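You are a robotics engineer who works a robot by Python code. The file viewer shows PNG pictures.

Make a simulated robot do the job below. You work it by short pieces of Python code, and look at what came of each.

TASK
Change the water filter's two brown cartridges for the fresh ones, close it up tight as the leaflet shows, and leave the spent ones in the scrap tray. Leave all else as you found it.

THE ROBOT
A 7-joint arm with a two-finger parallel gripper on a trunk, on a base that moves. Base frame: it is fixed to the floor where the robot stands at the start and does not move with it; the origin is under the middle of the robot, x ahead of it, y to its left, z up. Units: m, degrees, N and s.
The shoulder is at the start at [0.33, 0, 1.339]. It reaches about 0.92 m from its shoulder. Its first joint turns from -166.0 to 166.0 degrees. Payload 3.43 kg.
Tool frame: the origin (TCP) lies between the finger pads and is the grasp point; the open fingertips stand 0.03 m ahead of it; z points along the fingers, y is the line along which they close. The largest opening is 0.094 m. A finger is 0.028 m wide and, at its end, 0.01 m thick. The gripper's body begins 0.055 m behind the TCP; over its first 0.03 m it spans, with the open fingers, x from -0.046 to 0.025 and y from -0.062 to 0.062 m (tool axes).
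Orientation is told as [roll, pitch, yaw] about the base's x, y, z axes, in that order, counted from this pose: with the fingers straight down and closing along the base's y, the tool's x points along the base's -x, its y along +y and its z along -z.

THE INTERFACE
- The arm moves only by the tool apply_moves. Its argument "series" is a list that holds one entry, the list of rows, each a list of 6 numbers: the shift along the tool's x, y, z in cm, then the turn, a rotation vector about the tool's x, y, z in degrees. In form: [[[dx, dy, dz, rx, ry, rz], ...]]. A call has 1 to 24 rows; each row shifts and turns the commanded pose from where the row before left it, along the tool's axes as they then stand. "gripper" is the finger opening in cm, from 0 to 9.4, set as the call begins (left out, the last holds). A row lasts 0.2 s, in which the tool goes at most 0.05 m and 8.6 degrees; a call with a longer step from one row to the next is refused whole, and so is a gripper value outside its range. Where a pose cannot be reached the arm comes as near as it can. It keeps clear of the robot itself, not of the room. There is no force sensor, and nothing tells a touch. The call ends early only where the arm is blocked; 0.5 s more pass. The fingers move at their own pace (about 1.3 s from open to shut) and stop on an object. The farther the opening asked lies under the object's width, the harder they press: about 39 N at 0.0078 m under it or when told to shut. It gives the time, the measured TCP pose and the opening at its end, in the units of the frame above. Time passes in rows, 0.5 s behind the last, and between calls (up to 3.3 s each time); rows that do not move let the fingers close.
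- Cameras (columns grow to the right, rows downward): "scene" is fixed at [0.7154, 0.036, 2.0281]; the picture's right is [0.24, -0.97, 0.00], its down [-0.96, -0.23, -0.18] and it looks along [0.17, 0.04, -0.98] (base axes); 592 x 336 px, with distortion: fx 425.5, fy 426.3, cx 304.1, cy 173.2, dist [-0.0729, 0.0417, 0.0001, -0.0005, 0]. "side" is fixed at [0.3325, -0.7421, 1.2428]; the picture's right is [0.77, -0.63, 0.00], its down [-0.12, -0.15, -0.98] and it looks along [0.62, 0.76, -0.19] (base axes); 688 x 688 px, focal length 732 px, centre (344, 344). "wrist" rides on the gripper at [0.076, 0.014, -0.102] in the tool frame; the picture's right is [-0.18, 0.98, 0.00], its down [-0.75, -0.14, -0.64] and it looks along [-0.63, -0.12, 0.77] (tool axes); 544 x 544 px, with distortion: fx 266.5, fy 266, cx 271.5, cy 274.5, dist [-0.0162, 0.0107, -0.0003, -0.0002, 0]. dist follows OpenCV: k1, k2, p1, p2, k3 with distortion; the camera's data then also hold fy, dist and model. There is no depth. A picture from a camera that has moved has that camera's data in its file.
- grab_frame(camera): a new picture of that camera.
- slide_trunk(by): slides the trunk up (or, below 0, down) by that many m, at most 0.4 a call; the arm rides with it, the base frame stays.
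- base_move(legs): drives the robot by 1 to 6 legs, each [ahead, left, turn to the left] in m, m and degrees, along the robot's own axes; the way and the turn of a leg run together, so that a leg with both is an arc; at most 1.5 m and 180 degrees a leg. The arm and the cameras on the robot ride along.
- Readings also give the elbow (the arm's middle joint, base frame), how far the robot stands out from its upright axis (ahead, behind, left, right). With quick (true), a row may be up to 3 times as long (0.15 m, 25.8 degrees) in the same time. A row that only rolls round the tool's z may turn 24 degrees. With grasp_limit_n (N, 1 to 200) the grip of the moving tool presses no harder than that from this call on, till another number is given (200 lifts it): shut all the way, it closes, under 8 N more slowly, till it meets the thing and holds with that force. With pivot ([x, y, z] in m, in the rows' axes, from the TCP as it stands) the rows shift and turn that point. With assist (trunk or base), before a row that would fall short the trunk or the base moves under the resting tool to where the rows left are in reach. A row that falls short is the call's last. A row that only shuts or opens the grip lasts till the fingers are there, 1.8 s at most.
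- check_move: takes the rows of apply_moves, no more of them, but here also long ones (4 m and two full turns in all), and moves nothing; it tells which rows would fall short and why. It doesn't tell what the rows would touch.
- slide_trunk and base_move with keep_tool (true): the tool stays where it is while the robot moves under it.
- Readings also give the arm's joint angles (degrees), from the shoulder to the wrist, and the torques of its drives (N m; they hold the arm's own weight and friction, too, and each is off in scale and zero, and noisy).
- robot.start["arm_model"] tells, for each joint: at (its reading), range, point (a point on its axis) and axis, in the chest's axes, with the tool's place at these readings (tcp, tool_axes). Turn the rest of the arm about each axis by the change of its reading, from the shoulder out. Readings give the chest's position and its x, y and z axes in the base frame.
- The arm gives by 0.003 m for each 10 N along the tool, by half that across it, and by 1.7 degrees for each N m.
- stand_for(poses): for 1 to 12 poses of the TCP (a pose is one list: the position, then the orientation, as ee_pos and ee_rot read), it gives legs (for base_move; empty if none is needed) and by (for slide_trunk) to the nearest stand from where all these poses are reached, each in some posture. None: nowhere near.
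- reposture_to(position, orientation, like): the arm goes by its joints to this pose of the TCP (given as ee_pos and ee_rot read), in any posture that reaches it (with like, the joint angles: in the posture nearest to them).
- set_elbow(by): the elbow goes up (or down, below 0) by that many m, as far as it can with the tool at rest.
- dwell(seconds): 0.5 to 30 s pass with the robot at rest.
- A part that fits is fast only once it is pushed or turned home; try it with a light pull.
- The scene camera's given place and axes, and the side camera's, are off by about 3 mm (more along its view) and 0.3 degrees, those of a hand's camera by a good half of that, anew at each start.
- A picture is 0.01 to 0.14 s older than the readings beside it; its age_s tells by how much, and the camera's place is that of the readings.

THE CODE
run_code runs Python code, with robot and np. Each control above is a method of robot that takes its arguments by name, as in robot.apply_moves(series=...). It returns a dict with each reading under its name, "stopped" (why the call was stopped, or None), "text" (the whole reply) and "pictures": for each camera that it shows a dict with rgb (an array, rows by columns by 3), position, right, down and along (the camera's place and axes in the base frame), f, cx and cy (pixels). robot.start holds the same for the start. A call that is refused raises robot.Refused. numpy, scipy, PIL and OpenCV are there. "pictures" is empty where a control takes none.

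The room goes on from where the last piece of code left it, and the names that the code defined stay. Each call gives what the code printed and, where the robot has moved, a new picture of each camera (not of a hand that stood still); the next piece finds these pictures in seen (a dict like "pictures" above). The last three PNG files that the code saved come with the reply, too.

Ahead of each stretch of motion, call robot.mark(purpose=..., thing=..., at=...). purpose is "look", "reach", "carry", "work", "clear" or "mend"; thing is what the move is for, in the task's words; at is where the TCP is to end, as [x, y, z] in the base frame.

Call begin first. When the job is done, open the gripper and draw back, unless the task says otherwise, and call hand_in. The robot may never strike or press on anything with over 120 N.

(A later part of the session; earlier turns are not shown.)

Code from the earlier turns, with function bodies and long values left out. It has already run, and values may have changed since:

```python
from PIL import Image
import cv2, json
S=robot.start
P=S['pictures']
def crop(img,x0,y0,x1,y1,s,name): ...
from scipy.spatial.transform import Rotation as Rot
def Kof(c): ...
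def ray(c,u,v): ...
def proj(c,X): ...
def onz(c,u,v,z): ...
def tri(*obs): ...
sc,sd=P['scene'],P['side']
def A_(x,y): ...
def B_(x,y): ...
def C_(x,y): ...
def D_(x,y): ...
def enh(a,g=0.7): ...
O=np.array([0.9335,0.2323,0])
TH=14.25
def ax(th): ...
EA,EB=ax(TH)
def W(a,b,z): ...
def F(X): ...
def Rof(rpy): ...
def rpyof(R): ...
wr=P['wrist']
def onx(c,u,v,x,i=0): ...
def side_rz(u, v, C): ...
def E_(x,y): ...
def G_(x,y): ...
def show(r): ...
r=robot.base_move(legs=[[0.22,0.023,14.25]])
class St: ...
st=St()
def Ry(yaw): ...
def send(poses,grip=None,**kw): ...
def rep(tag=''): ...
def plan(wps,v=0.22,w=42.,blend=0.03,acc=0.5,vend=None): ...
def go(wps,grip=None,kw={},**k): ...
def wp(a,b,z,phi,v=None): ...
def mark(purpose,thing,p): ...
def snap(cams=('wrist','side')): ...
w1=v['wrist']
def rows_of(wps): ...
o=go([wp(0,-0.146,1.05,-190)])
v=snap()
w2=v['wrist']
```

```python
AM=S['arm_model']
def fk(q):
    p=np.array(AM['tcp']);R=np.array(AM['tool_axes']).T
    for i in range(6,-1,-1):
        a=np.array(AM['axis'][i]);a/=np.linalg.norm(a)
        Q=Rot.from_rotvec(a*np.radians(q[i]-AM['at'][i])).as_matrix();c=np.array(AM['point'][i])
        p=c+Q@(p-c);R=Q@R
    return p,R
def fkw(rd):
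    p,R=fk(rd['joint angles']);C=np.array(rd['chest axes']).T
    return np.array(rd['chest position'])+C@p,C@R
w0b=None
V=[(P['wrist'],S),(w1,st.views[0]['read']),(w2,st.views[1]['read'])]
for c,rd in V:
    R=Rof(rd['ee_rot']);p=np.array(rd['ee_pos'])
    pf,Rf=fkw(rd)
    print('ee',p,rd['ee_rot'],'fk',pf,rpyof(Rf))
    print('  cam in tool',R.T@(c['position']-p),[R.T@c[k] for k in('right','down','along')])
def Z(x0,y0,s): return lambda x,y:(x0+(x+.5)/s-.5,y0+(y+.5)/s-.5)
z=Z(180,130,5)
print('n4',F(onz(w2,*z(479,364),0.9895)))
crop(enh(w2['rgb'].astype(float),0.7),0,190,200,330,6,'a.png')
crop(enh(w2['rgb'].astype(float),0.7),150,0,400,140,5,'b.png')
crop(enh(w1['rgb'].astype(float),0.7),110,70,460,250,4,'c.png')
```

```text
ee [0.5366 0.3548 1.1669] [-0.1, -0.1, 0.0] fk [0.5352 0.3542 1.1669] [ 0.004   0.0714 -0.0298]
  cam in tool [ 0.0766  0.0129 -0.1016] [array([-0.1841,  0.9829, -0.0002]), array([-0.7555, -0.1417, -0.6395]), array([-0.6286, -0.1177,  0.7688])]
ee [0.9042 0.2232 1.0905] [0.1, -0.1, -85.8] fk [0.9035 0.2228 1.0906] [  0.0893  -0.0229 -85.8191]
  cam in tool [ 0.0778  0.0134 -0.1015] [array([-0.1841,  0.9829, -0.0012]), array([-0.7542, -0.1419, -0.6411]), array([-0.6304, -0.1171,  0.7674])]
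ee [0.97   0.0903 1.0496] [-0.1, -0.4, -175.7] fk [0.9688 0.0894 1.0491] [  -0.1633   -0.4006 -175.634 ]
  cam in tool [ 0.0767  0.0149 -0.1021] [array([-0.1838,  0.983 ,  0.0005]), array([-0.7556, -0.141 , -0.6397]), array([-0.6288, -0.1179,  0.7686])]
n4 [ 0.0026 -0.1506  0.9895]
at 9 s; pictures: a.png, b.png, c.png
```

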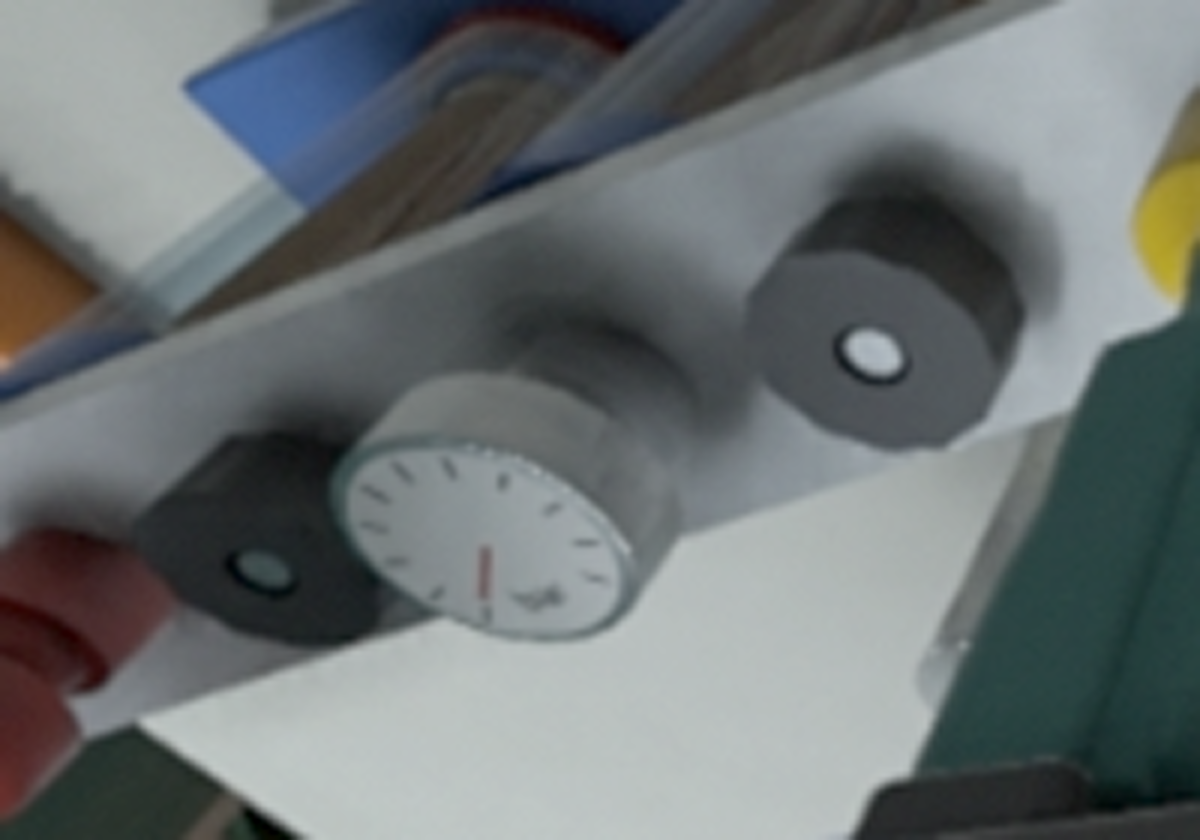

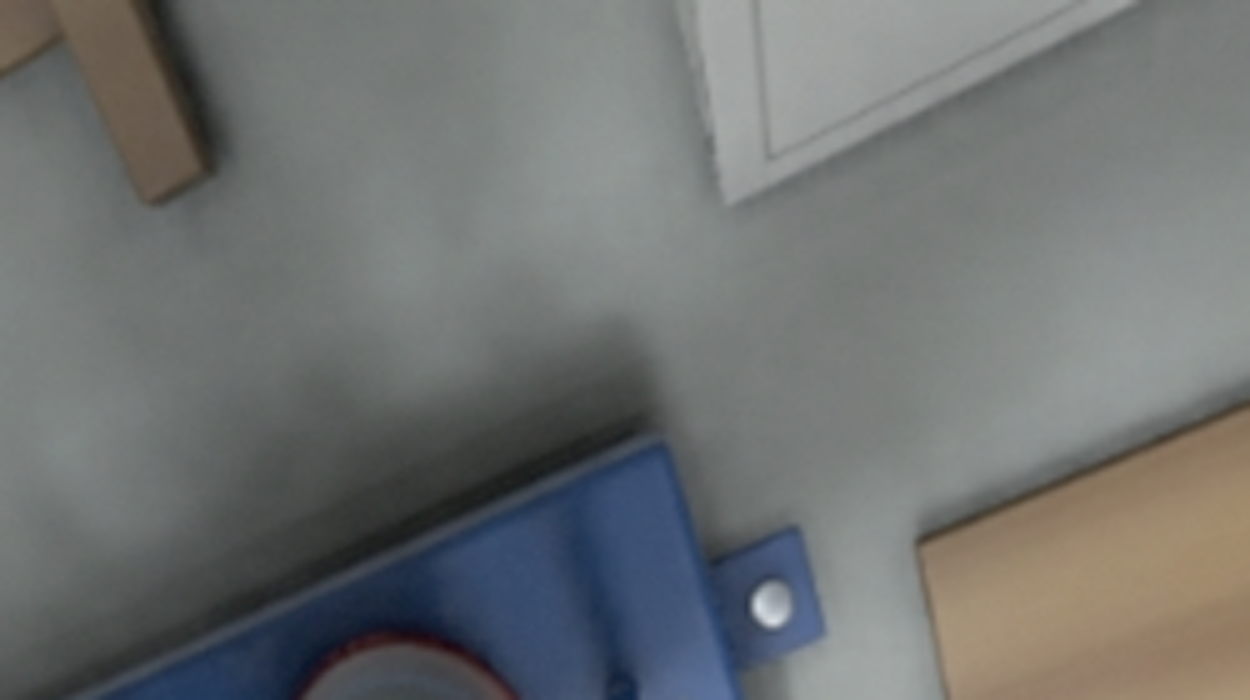

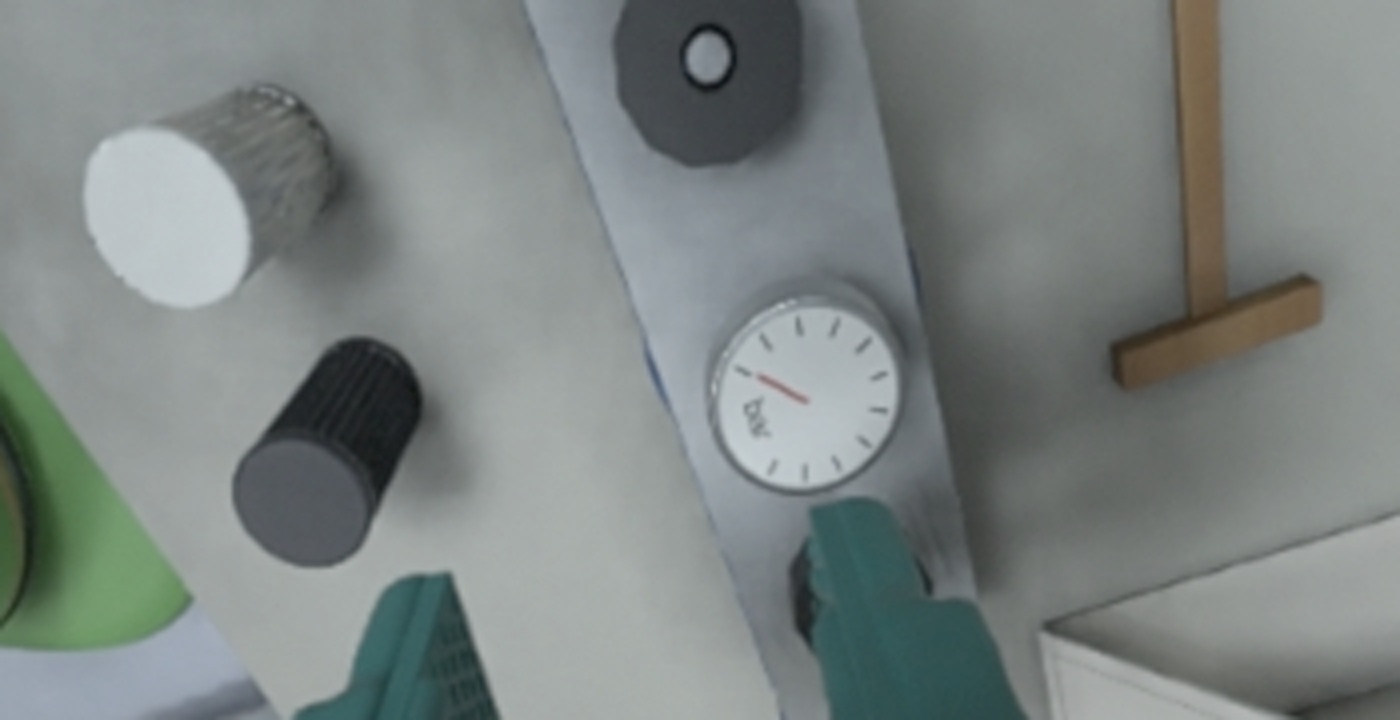

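```python
from scipy.optimize import least_squares
WC={k:wr[k] for k in('f','fy','cx','cy','dist')}
cp0=np.array([0.0764,0.0138,-0.1018])
Rc0=np.array([[-0.184,0.9829,-0.0003],[-0.7551,-0.1415,-0.6401],[-0.6293,-0.1176,0.7683]]).T
u_,_,vt=np.linalg.svd(Rc0);Rc0=u_@vt
def camR(c): return np.array([c['right'],c['down'],c['along']]).T
def mkcam(base,p,R):
    c={k:base[k] for k in('f','fy','cx','cy','dist') if k in base}; c.update(position=p,right=R[:,0],down=R[:,1],along=R[:,2]); return c
def toolpose(c,rd):
    R1=Rof(rd['ee_rot']);R2=camR(c)@Rc0.T
    R=Rot.from_matrix([R1,R2]).mean().as_matrix()
    return (np.array(rd['ee_pos'])+(c['position']-R@cp0))/2,R
TP={'w0':toolpose(P['wrist'],S),'w1':toolpose(w1,st.views[0]['read']),'w2':toolpose(w2,st.views[1]['read'])}
OBS=[]
def add(cam,z,d,s=0.5):
    for k,xy in d.items(): OBS.append((cam,k,np.array(z(*xy)),s))
add('sc',Z(105,90,5),dict(n1=(426,278),n2=(623,275),n3=(822,272),n4=(1021,271),g=(717,269),white=(633,561),black=(772,575),barFR=(1055,332),barBR=(1054,231),barFL=(396,335),screw=(1080,348),restFR=(944,168),restBR=(943,65)),0.5)
add('sd',Z(140,330,5),dict(n1=(216,118),n2=(425,153),n3=(653,193),n4=(909,238),g=(535,130),white=(97,537),black=(244,592),barFR=(907,333),barBR=(1005,294),barFL=(128,178),screw=(1008,873),restFR=(1007,684),restBR=(1115,638)),0.5)
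add('sc',Z(315,145,9),dict(bFL=(170,742),bBL=(163,128),bBR=(828,125)),0.6)
add('sd',Z(255,495,5),dict(bFL=(64,335),bBL=(526,70),bBR=(1222,279)),0.6)
add('w1',Z(220,0,5),dict(n2=(336,422),g=(458,852)),0.3)
add('w1',Z(110,70,4),dict(white=(167,218),black=(303,504),restFR=(1124,390),restBR=(1321,316)),0.6)
add('w2',Z(180,130,5),dict(n4=(479,364)),0.3)
add('w2',Z(180,130,5),dict(barBR=(547,77),barFR=(652,423)),0.7)
add('w2',Z(0,190,6),dict(n3=(873,355),n2=(264,573),g=(486,547)),0.4)
add('w2',Z(150,0,5),dict(screw=(772,604),bBL=(921,546),restFR=(207,176)),0.6)
# tool features seen by the side camera: (view, pixel, kind)
TOOLOBS=[('w2',Z(250,270,8)(562,680),'axis'),('w1',Z(160,200,6)(440,725),'axis'),('w2',Z(250,270,8)(562,719),'tip'),('w1',Z(160,200,6)(440,754),'tip')]
FREE=dict(white=[0.7899,0.2565,0.8933],black=[0.8003,0.1819,0.8935],screw=[0.9795,0.0515,0.8018],restFR=[1.0641,0.1551,0.8113],restBR=[1.1267,0.1717,0.8087],bFL=[0.795,-0.0297,0.8031],bBL=[0.988,0.0177,0.8041],bBR=[1.0411,-0.1946,0.8042])
def unpack(x):
    i=0;D={}
    def tk(n):
        nonlocal i; i+=n; return x[i-n:i]
    D['wc']=tk(6);D['sd']=tk(6);D['sc']=tk(6);D['f']=tk(9)
    D['tp']={k:tk(6) for k in TP};D['pt']={k:np.array(FREE[k])+tk(3)*1e-3 for k in FREE}
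    return D
def rv(x): return Rot.from_rotvec(np.radians(x)).as_matrix()
def build(D):
    f=D['f'];o=O+np.r_[f[:2]*1e-3,0];ea,eb=ax(TH+f[2]);zz=np.array([0,0,1.]);sp=0.1+f[8]*1e-3
    pts=dict(D['pt'])
    for i,b in enumerate((1.5,.5,-.5,-1.5)): pts['n%d'%(i+1)]=o+eb*b*sp+zz*(0.99+f[3]*1e-3)
    pts['g']=o+zz*(1.004+f[4]*1e-3)
    wb,lb,zb=0.025+f[5]*1e-3,0.168+f[6]*1e-3,0.971+f[7]*1e-3
    for k,(sa,sb) in dict(barFR=(-1,-1),barBR=(1,-1),barFL=(-1,1),barBL=(1,1)).items(): pts[k]=o+ea*sa*wb+eb*sb*lb+zz*zb
    cams={'sd':mkcam(sd,sd['position']+D['sd'][:3]*1e-3,rv(D['sd'][3:])@camR(sd)),'sc':mkcam(sc,sc['position']+D['sc'][:3]*1e-3,rv(D['sc'][3:])@camR(sc))}
    cp=cp0+D['wc'][:3]*1e-3;Rc=rv(D['wc'][3:])@Rc0;tps={}
    for k,(p,R) in TP.items():
        p=p+D['tp'][k][:3]*1e-3;R=rv(D['tp'][k][3:])@R;tps[k]=(p,R);cams[k]=mkcam(WC,p+R@cp,R@Rc)
    return pts,cams,tps,cp,Rc
def resid(x,verbose=False):
    D=unpack(x);pts,cams,tps,cp,Rc=build(D);r=[]
    for c,k,uv,s in OBS:
        e=proj(cams[c],pts[k])[0]-uv;r+=list(e/s)
        if verbose and np.abs(e/s).max()>1.8: print(c,k,e)
    for k,uv,kind in TOOLOBS:
        p,R=tps[k]
        if kind=='axis':
            a,b=proj(cams['sd'],[p+R[:,2]*0.0,p+R[:,2]*0.03]);e=(a[0]+(b[0]-a[0])*(uv[1]-a[1])/(b[1]-a[1])-uv[0]);r.append(e/0.3)
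        else: e=proj(cams['sd'],p+R[:,2]*0.03)[0][1]-uv[1];r.append(e/0.7)
        if verbose: print(k,kind,round(e,2))
    r+=list(D['wc']/[1.7,1.7,1.7,.17,.17,.17])+list(D['sd']/[3.5,3.5,3.5,.3,.3,.3])+list(D['sc']/[3,3,4,.3,.3,.3])+[D['f'][8]/0.2]
    for k in TP: r+=list(D['tp'][k]/[.4,.4,.4,.06,.06,.06])
    return np.array(r)
def solve():
    global BD,PTS,CAMS,CP,RC,SD,SC
    n=27+6*len(TP)+3*len(FREE)
    s=least_squares(resid,np.zeros(n),loss='soft_l1',f_scale=2,diff_step=None);resid(s.x,True)
    sg=np.sqrt(np.diag(np.linalg.pinv(s.jac.T@s.jac)))
    BD=unpack(s.x);PTS,CAMS,_,CP,RC=build(BD);SD,SC=CAMS['sd'],CAMS['sc']
    print('cost',s.cost,len(s.fun),n)
    print('wc',BD['wc'],sg[:6]);print('sd',BD['sd']);print('sc',BD['sc']);print('f',BD['f'],sg[18:27])
    for k,X in PTS.items(): print(k,F(X))
solve()
```

```text
sc barFR [ 0.3203 -0.9665]
w2 axis 0.15
w1 axis -0.01
w2 tip 0.01
w1 tip -0.12
cost 14.520803967672478 135 69
wc [-4.179  -0.0003  0.1646  0.0524 -0.0131  0.0674] [0.6203 0.5396 0.8373 0.0993 0.126  0.1277]
sd [-0.3549 -1.5873  1.7828  0.025  -0.1107 -0.0154]
sc [ 0.7225 -0.5534  0.7205  0.0806  0.1131  0.1713]
f [-0.7856  0.5012  0.1242  2.8329  3.69   -0.153  -0.0539  2.9329  0.0365] [0.4488 0.4548 0.1433 0.8475 0.8743 0.3435 0.4187 0.9088 0.1729]
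white [-0.1338  0.059   0.8961]
black [-0.1425 -0.0163  0.8966]
screw [-0.0004 -0.1861  0.8045]
restFR [ 0.1076 -0.1057  0.8135]
restBR [ 0.1724 -0.1046  0.811 ]
bFL [-0.1988 -0.2191  0.8051]
bBL [-0.0006 -0.2204  0.8065]
bBR [-0.0003 -0.4394  0.806 ]
n1 [-0.001   0.1507  0.9928]
n2 [-0.0007  0.0507  0.9928]
n3 [-0.0005 -0.0493  0.9928]
n4 [-0.0003 -0.1494  0.9928]
g [-0.0006  0.0007  1.0077]
barFR [-0.0251 -0.1673  0.9739]
barBR [ 0.0246 -0.1672  0.9739]
barFL [-0.0258  0.1686  0.9739]
barBL [0.0238 0.1687 0.9739]
at 9 s; pictures: none, as the robot has not moved
```

```python
_,_,tps,_,_=build(BD)
for k,vv in (('w1',st.views[0]),('w2',st.views[1])):
    e=tps[k][0]-vv['cmd'][0]; print(k,np.array([e@EA,e@EB,e[2]])*1e3,rpyof(tps[k][1]),vv['cmd'][1])
def poly(c,z,pts,zz):
    X=np.array([F(onz(c,*z(*p),zz))[:2] for p in pts]);m=X.mean(0);d=X-m
    an=np.arctan2(d[:,1],d[:,0]);ph=np.degrees(np.angle(np.exp(12j*an).mean()))/12
    return m,np.linalg.norm(d,axis=1).mean(),ph,abs(np.exp(12j*an).mean())
print('n4',poly(CAMS['w2'],Z(180,130,5),[(500,249),(552,272),(588,322),(591,383),(565,432),(520,460),(465,466),(410,447),(373,402),(367,343),(393,288),(440,257)],0.9925))
def rect(c,ctr,zz,half=0.025,n=500):
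    g=np.linspace(half,-half,n);A,B=np.meshgrid(g,g,indexing='ij')
    X=O+(ctr[0]+A.reshape(-1,1))*EA+(ctr[1]+B.reshape(-1,1))*EB+np.array([0,0,zz])
    uv=proj(c,X).reshape(n,n,2).astype(np.float32)
    return cv2.remap(c['rgb'],uv[...,0],uv[...,1],cv2.INTER_CUBIC)
CAMS['w1']['rgb']=w1['rgb'];CAMS['w2']['rgb']=w2['rgb']
def grid(im,half=0.025):
    im=enh(im.astype(float),0.6).copy();n=im.shape[0]
    cv2.drawMarker(im,(n//2,n//2),(255,0,0),cv2.MARKER_CROSS,20,1);return im
Image.fromarray(np.hstack([grid(rect(CAMS['w2'],F(PTS['n4']),0.9928)),grid(rect(CAMS['w2'],F(PTS['n3']),0.9928)),grid(rect(CAMS['w1'],F(PTS['n2']),0.9928))])).save('a.png')
```

```text
w1 [-0.6279 -1.1404  0.3319] [  0.1139  -0.1552 -85.8069] -85.75
w2 [ 0.4176 -0.9254 -0.2618] [  -0.1212   -0.3646 -175.6987] -175.75
n4 (array([-0.0002, -0.1496]), np.float64(0.014664340980925622), np.float64(0.29852802196621536), np.float64(0.9346576375185977))
at 9 s; pictures: a.png
```

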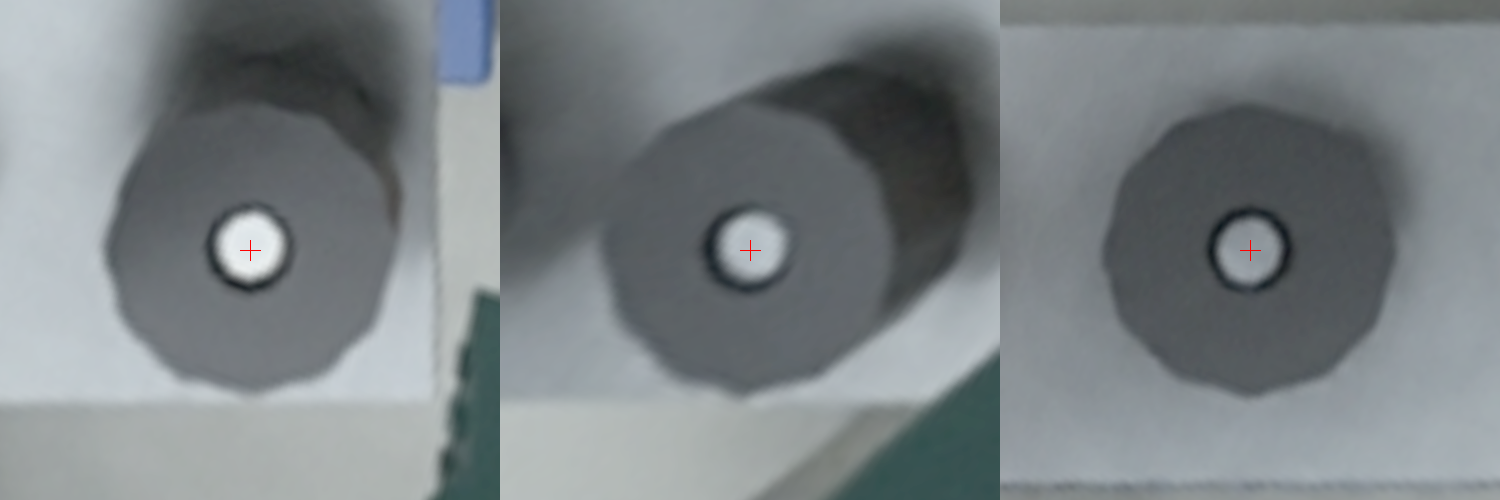

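```python
N4=(-0.0005,-0.1485); ZG=1.0115
mark('reach','right-hand nut',W(*N4,ZG))
go([wp(*N4,1.03,-225),wp(*N4,ZG,-225,0.06)],grip=3.9,blend=0.008)
send([(st.p,st.yaw)],grip=0); rep('closed')
v=snap()
def zoom(v,box=(250,290,390,420)):
    crop(enh(v['wrist']['rgb'].astype(float),0.7),180,150,400,340,4,'a.png')
    crop(enh(v['side']['rgb'].astype(float),0.7),*box,7,'b.png')
zoom(v)
```

```text
7 rows t 11.0 cmd [-0.0005 -0.1485  1.0115] phi -225.0 err(mm) [-0.9 -1.7 -0.2] rp [0.1, 0.0] dyaw -0.2 gap 0.0388 q7 155.4 tq [-0.92, 18.69, -10.54, 2.76, -1.05, 0.17, 0.0] 
closed t 11.7 cmd [-0.0005 -0.1485  1.0115] phi -225.0 err(mm) [-0.9  0.2  0.7] rp [0.0, 0.1] dyaw -0.1 gap 0.0271 q7 155.5 tq [0.71, 17.4, -10.04, 3.24, -1.55, 0.22, 0.08]
at 12 s; pictures: scene, wrist, side, a.png, b.png
```

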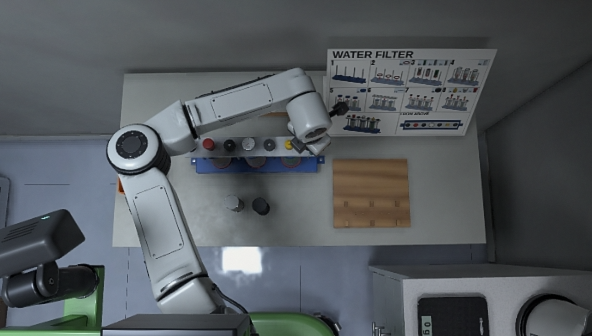

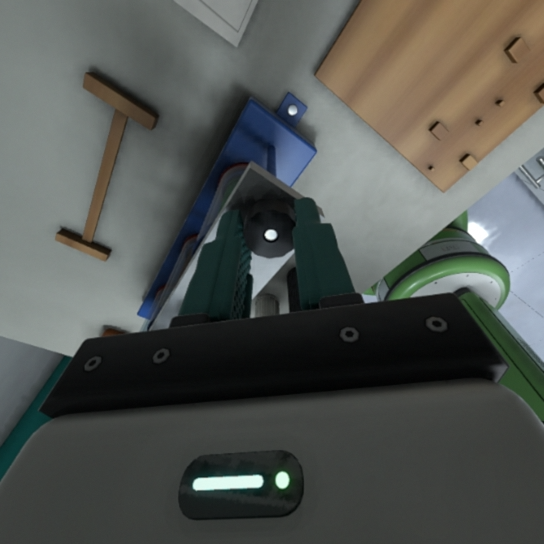

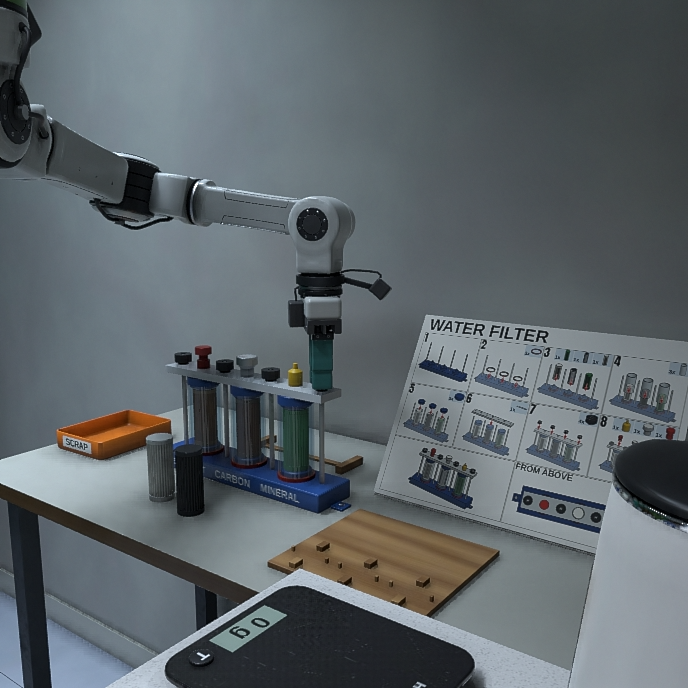

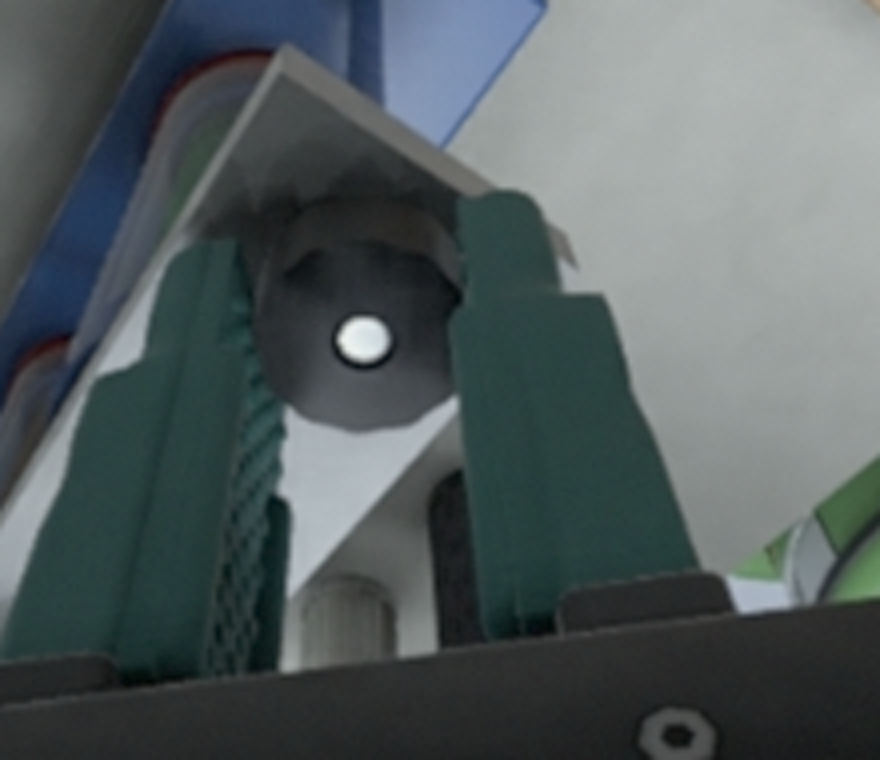

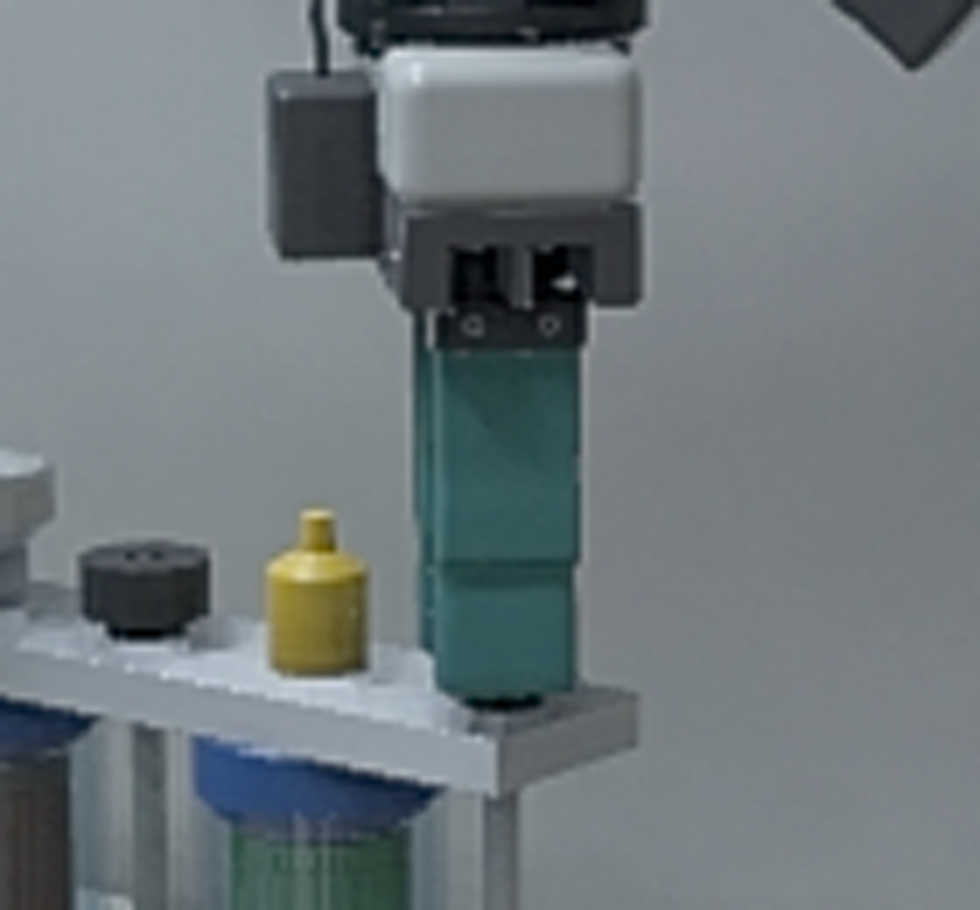

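```python
CTc=mkcam(WC,CP,RC)
def intool(u,v,z): return onz(CTc,u,v,z)
print('nut in tool',intool(*Z(180,150,4)(363,340),1.0115-0.9928))
def roll(deg,dz=0.0,step=22,grip=None,**kw):
    n=max(2,int(np.ceil(abs(deg)/step))+1)
    wts=np.ones(n);wts[0]=wts[-1]=0.5;s=np.cumsum(wts)/wts.sum()
    p,y=st.p.copy(),st.yaw
    return send([(p+np.array([0,0,dz*t]),y+deg*t) for t in s],grip,**kw)
mark('work','right-hand nut',st.p)
try:
    roll(120,0.0007)
except robot.Refused as e:
    print('refused',e); roll(120,0)
rep('turned')
v=snap();zoom(v)
```

```text
nut in tool [ 0.0005 -0.0004  0.0187]
turned t 13.6 cmd [-0.0005 -0.1485  1.0122] phi -105.0 err(mm) [-0.1 -2.5 -0.7] rp [0.0, 0.1] dyaw 0.1 gap 0.0271 q7 38.0 tq [-1.87, 17.76, -9.91, 4.05, -1.36, -0.87, -0.01]
at 14 s; pictures: scene, wrist, side, a.png, b.png
```

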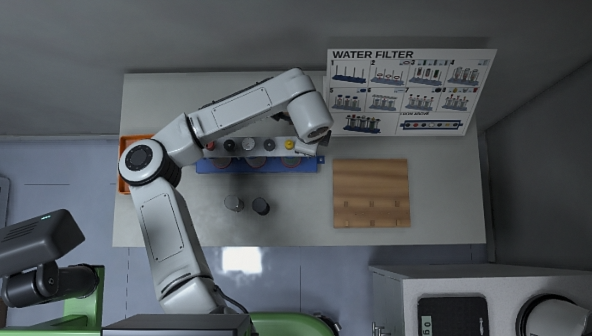

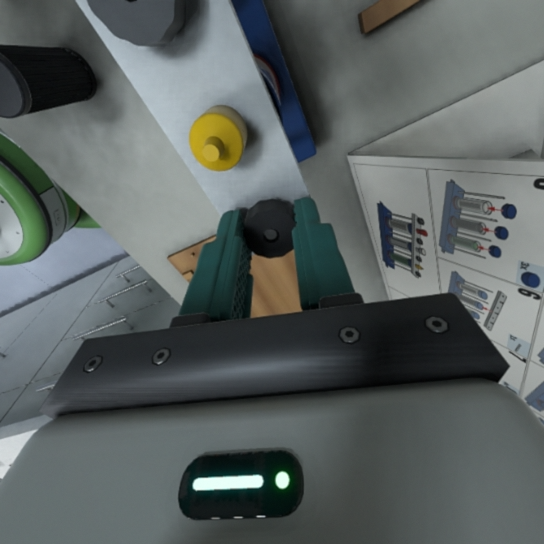

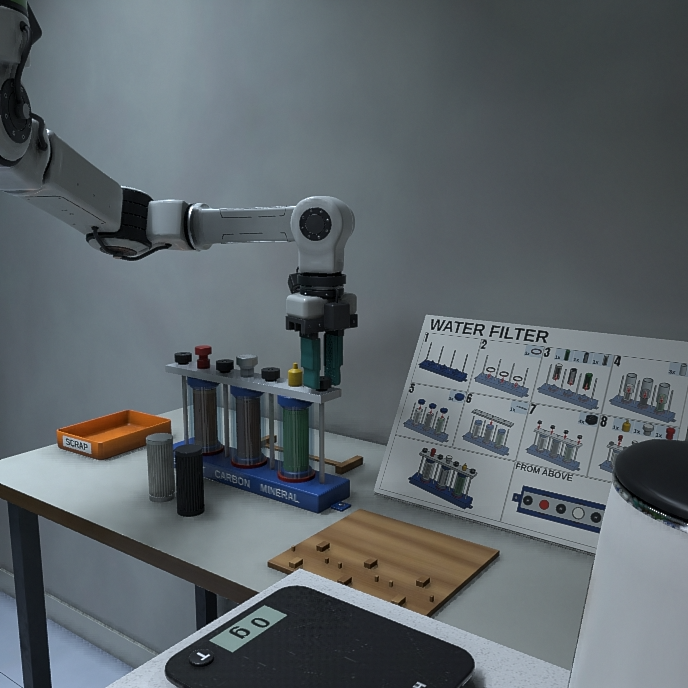

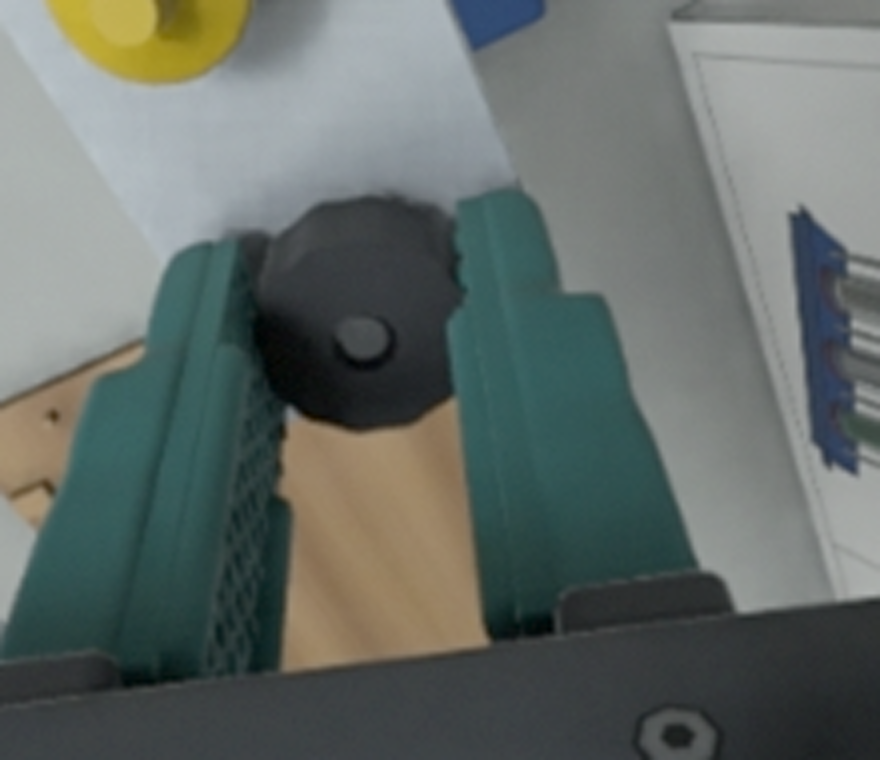

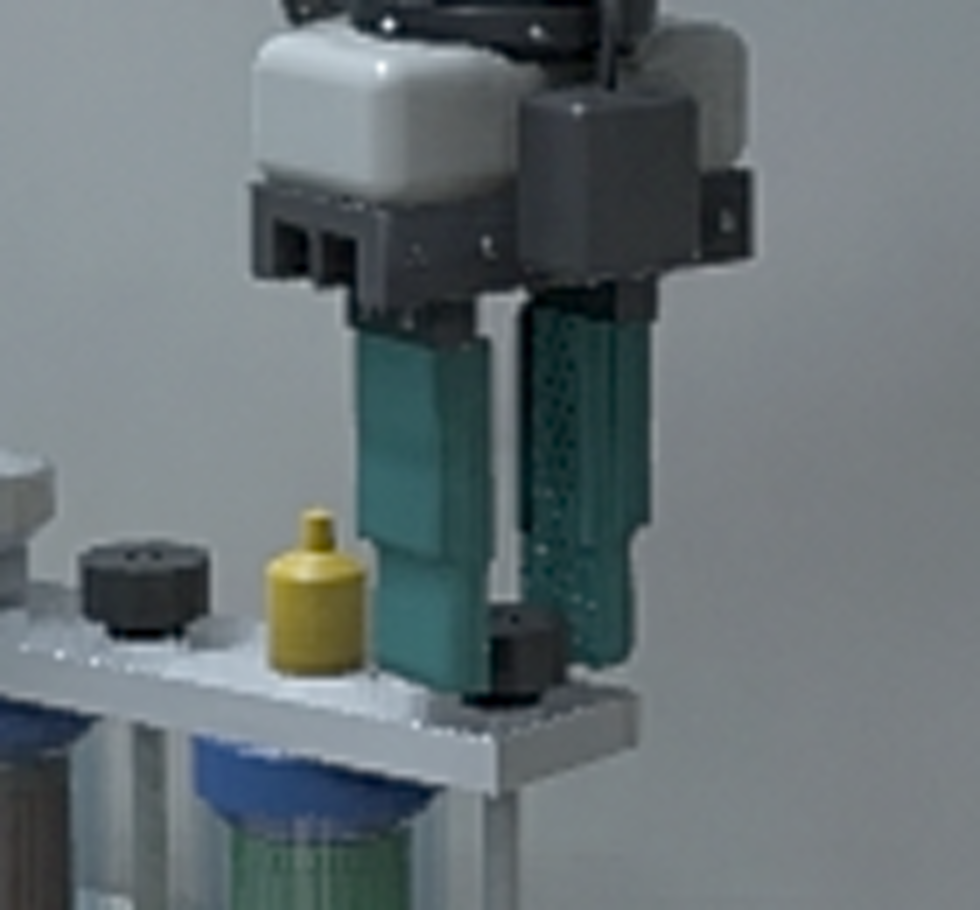

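```python
roll(180,0.0028)
rep('turned'); print(st.last['elbow'],st.last['joint angles'])
v=snap();zoom(v)
```

```text
turned t 15.9 cmd [-0.0005 -0.1485  1.015 ] phi 75.0 err(mm) [ 0.5  0.7 -3.8] rp [-0.3, -0.2] dyaw 0.1 gap 0.0271 q7 -137.7 tq [0.15, 17.36, -11.4, 6.3, -1.76, 0.34, 0.06] 
[0.7755, 0.3529, 1.1696] [-34.0, 61.8, 82.8, 101.4, -62.8, -101.6, -137.7]
at 16 s; pictures: scene, wrist, side, a.png, b.png
```

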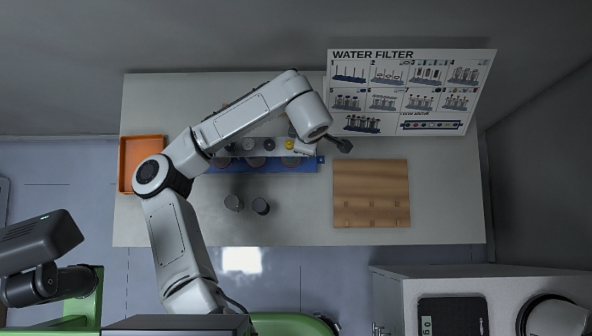

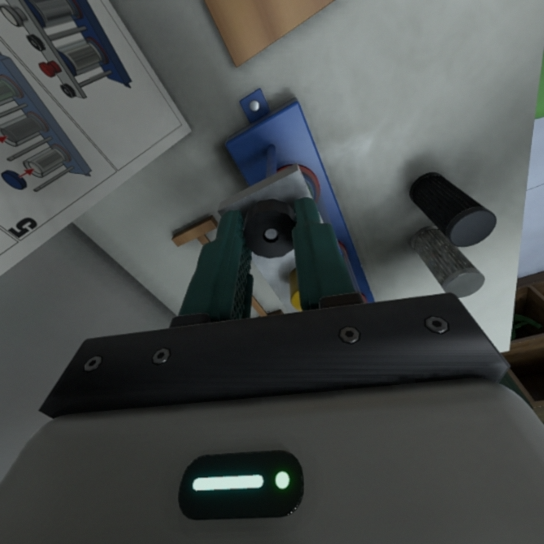

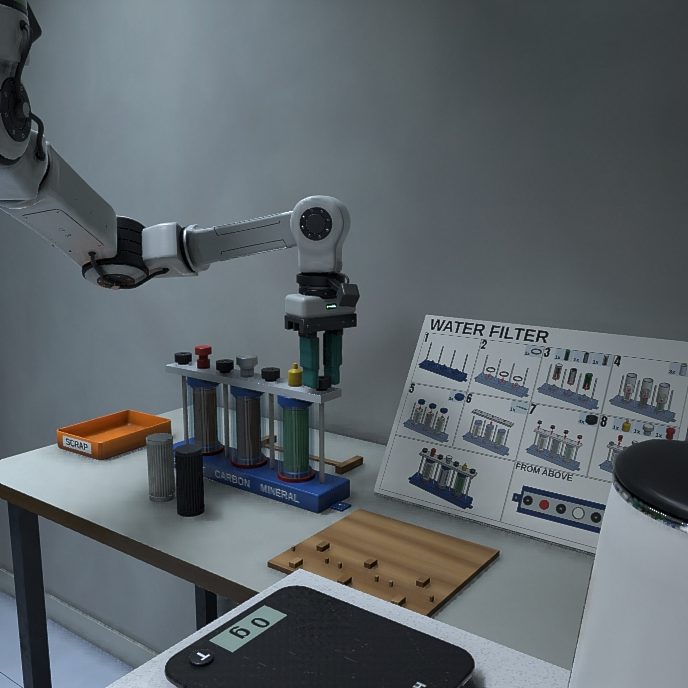

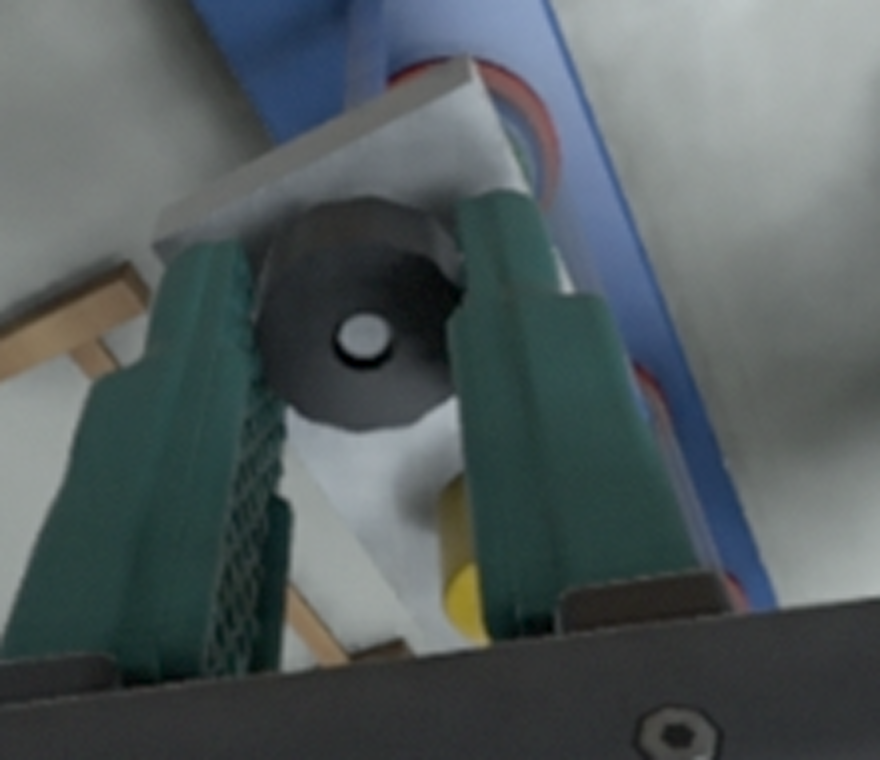

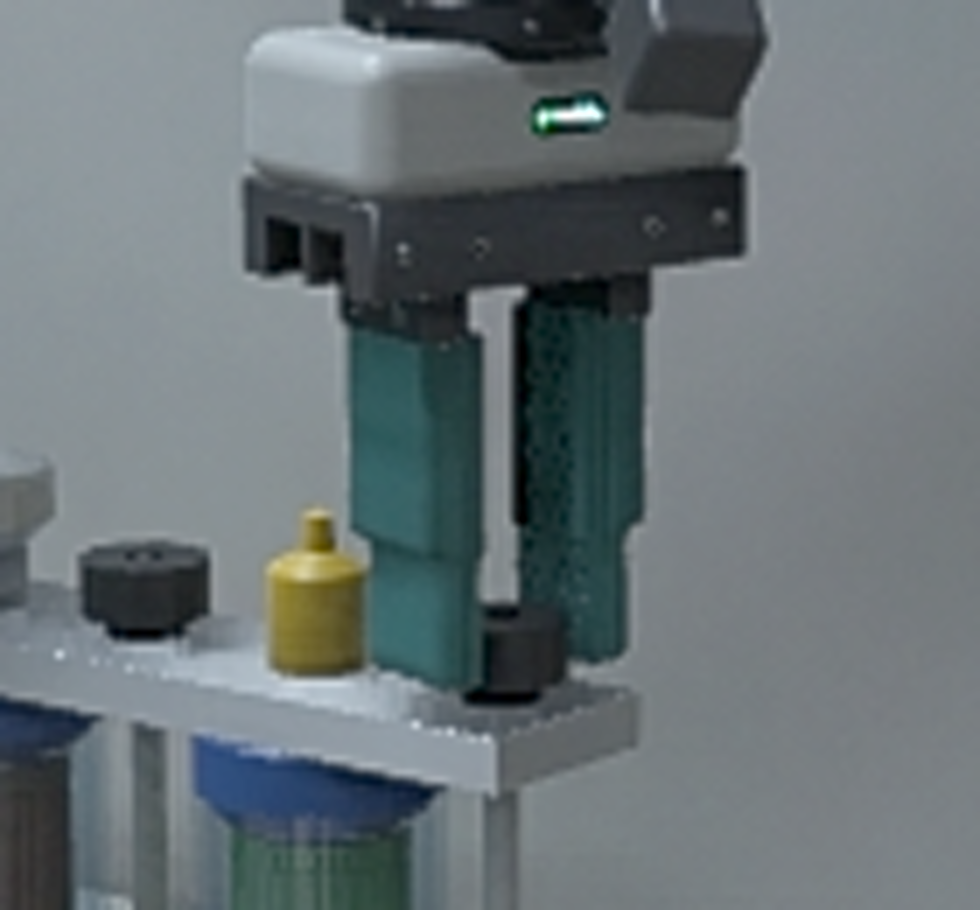

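```python
def rollposes(p,y,deg,dz=0.0,step=23.5):
    n=max(2,int(np.ceil(abs(deg)/step))+1)
    wts=np.ones(n);wts[0]=wts[-1]=0.5;s=np.cumsum(wts)/wts.sum()
    return [(p+np.array([0,0,dz*t]),y+deg*t) for t in s]
def gripthen(grip,poses,**kw): return send([(st.p.copy(),st.yaw)]+poses,grip,**kw)
gripthen(3.6,rollposes(st.p,st.yaw,-300,1.0125-st.p[2]));rep('back');print(st.last['elbow'],st.last['joint angles'])
v=snap();zoom(v)
```

```text
back t 19.8 cmd [-0.0005 -0.1485  1.0125] phi -225.0 err(mm) [-0.9 -2.2  0. ] rp [-0.2, 0.1] dyaw -0.5 gap 0.036 q7 154.7 tq [-0.77, 18.23, -10.46, 1.49, -1.11, 0.08, 0.12] 
[0.8151, 0.3706, 1.296] [-31.0, 85.1, 104.4, 100.3, -82.2, -76.9, 154.7]
at 20 s; pictures: scene, wrist, side, a.png, b.png
```

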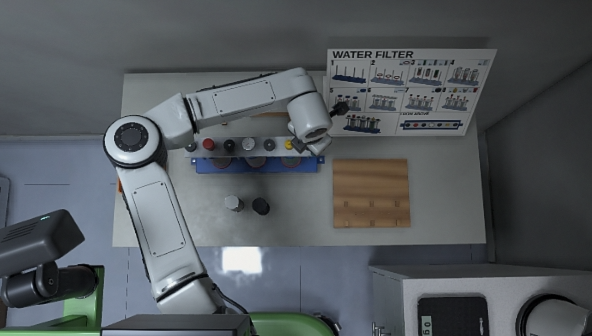

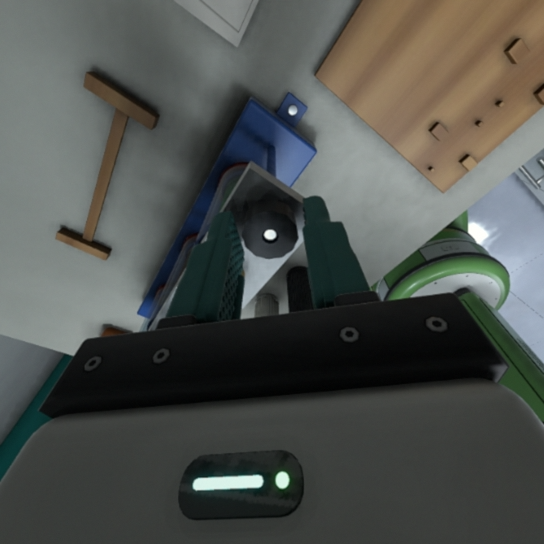

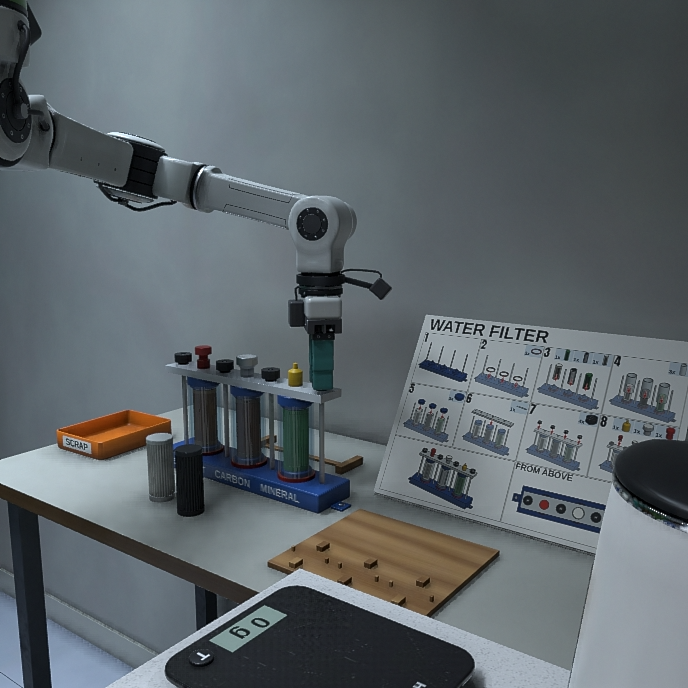

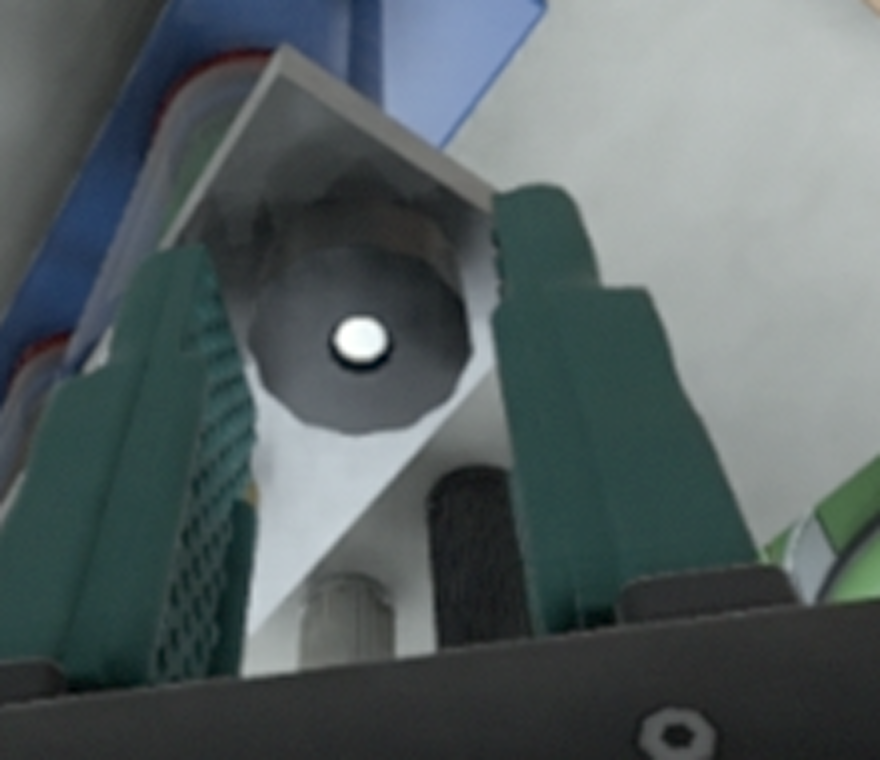

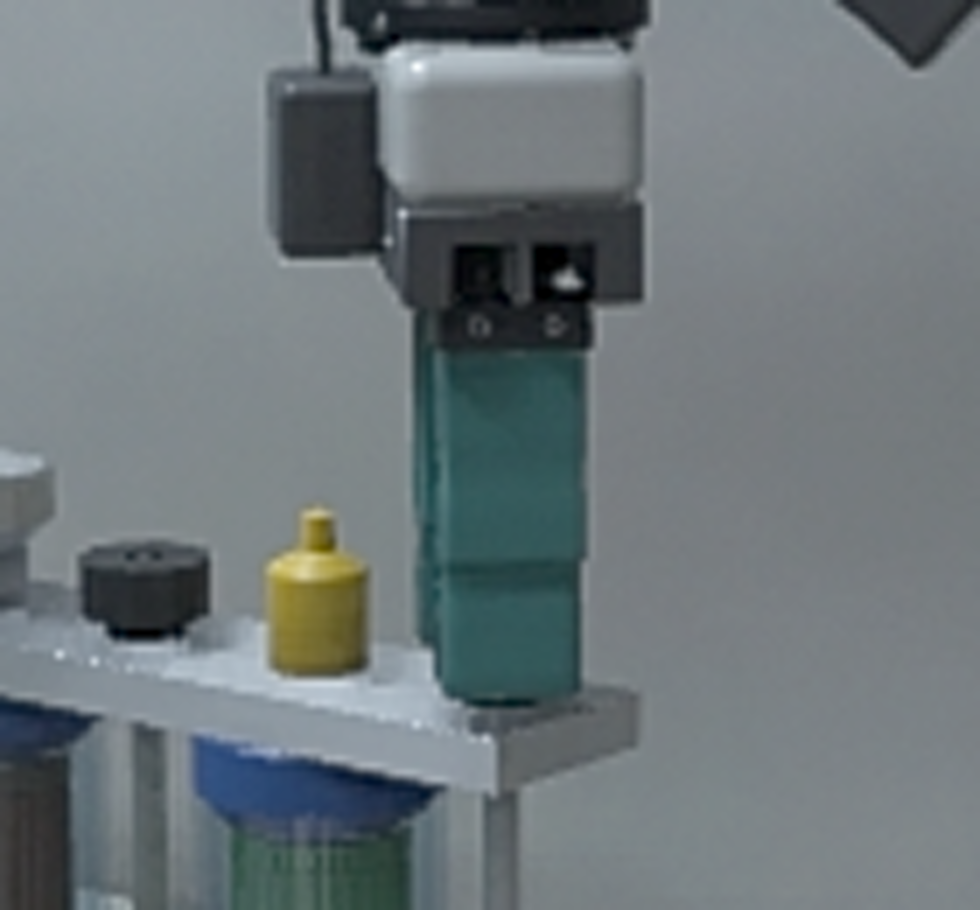

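```python
gripthen(0,rollposes(st.p,st.yaw,150,0.003));rep('450')
v=snap()
if st.last['ee_pos'][2]-st.p[2]<-0.0012:
    roll(150,0.0008);rep('600'); v=snap()
zoom(v)
```

```text
450 t 22.4 cmd [-0.0005 -0.1485  1.0155] phi -75.0 err(mm) [ 1.9 -2.1 -1.5] rp [-0.1, 0.1] dyaw 0.1 gap 0.0271 q7 6.4 tq [-1.02, 18.91, -11.9, 3.58, -1.52, -0.34, 0.07] 
600 t 24.3 cmd [-0.0005 -0.1485  1.0163] phi 75.0 err(mm) [ 1.1 -0.5 -2.2] rp [-0.2, 0.0] dyaw 0.2 gap 0.0271 q7 -138.3 tq [-1.04, 18.84, -11.98, 5.69, -1.83, -0.11, 0.08]
at 24 s; pictures: scene, wrist, side, a.png, b.png
```

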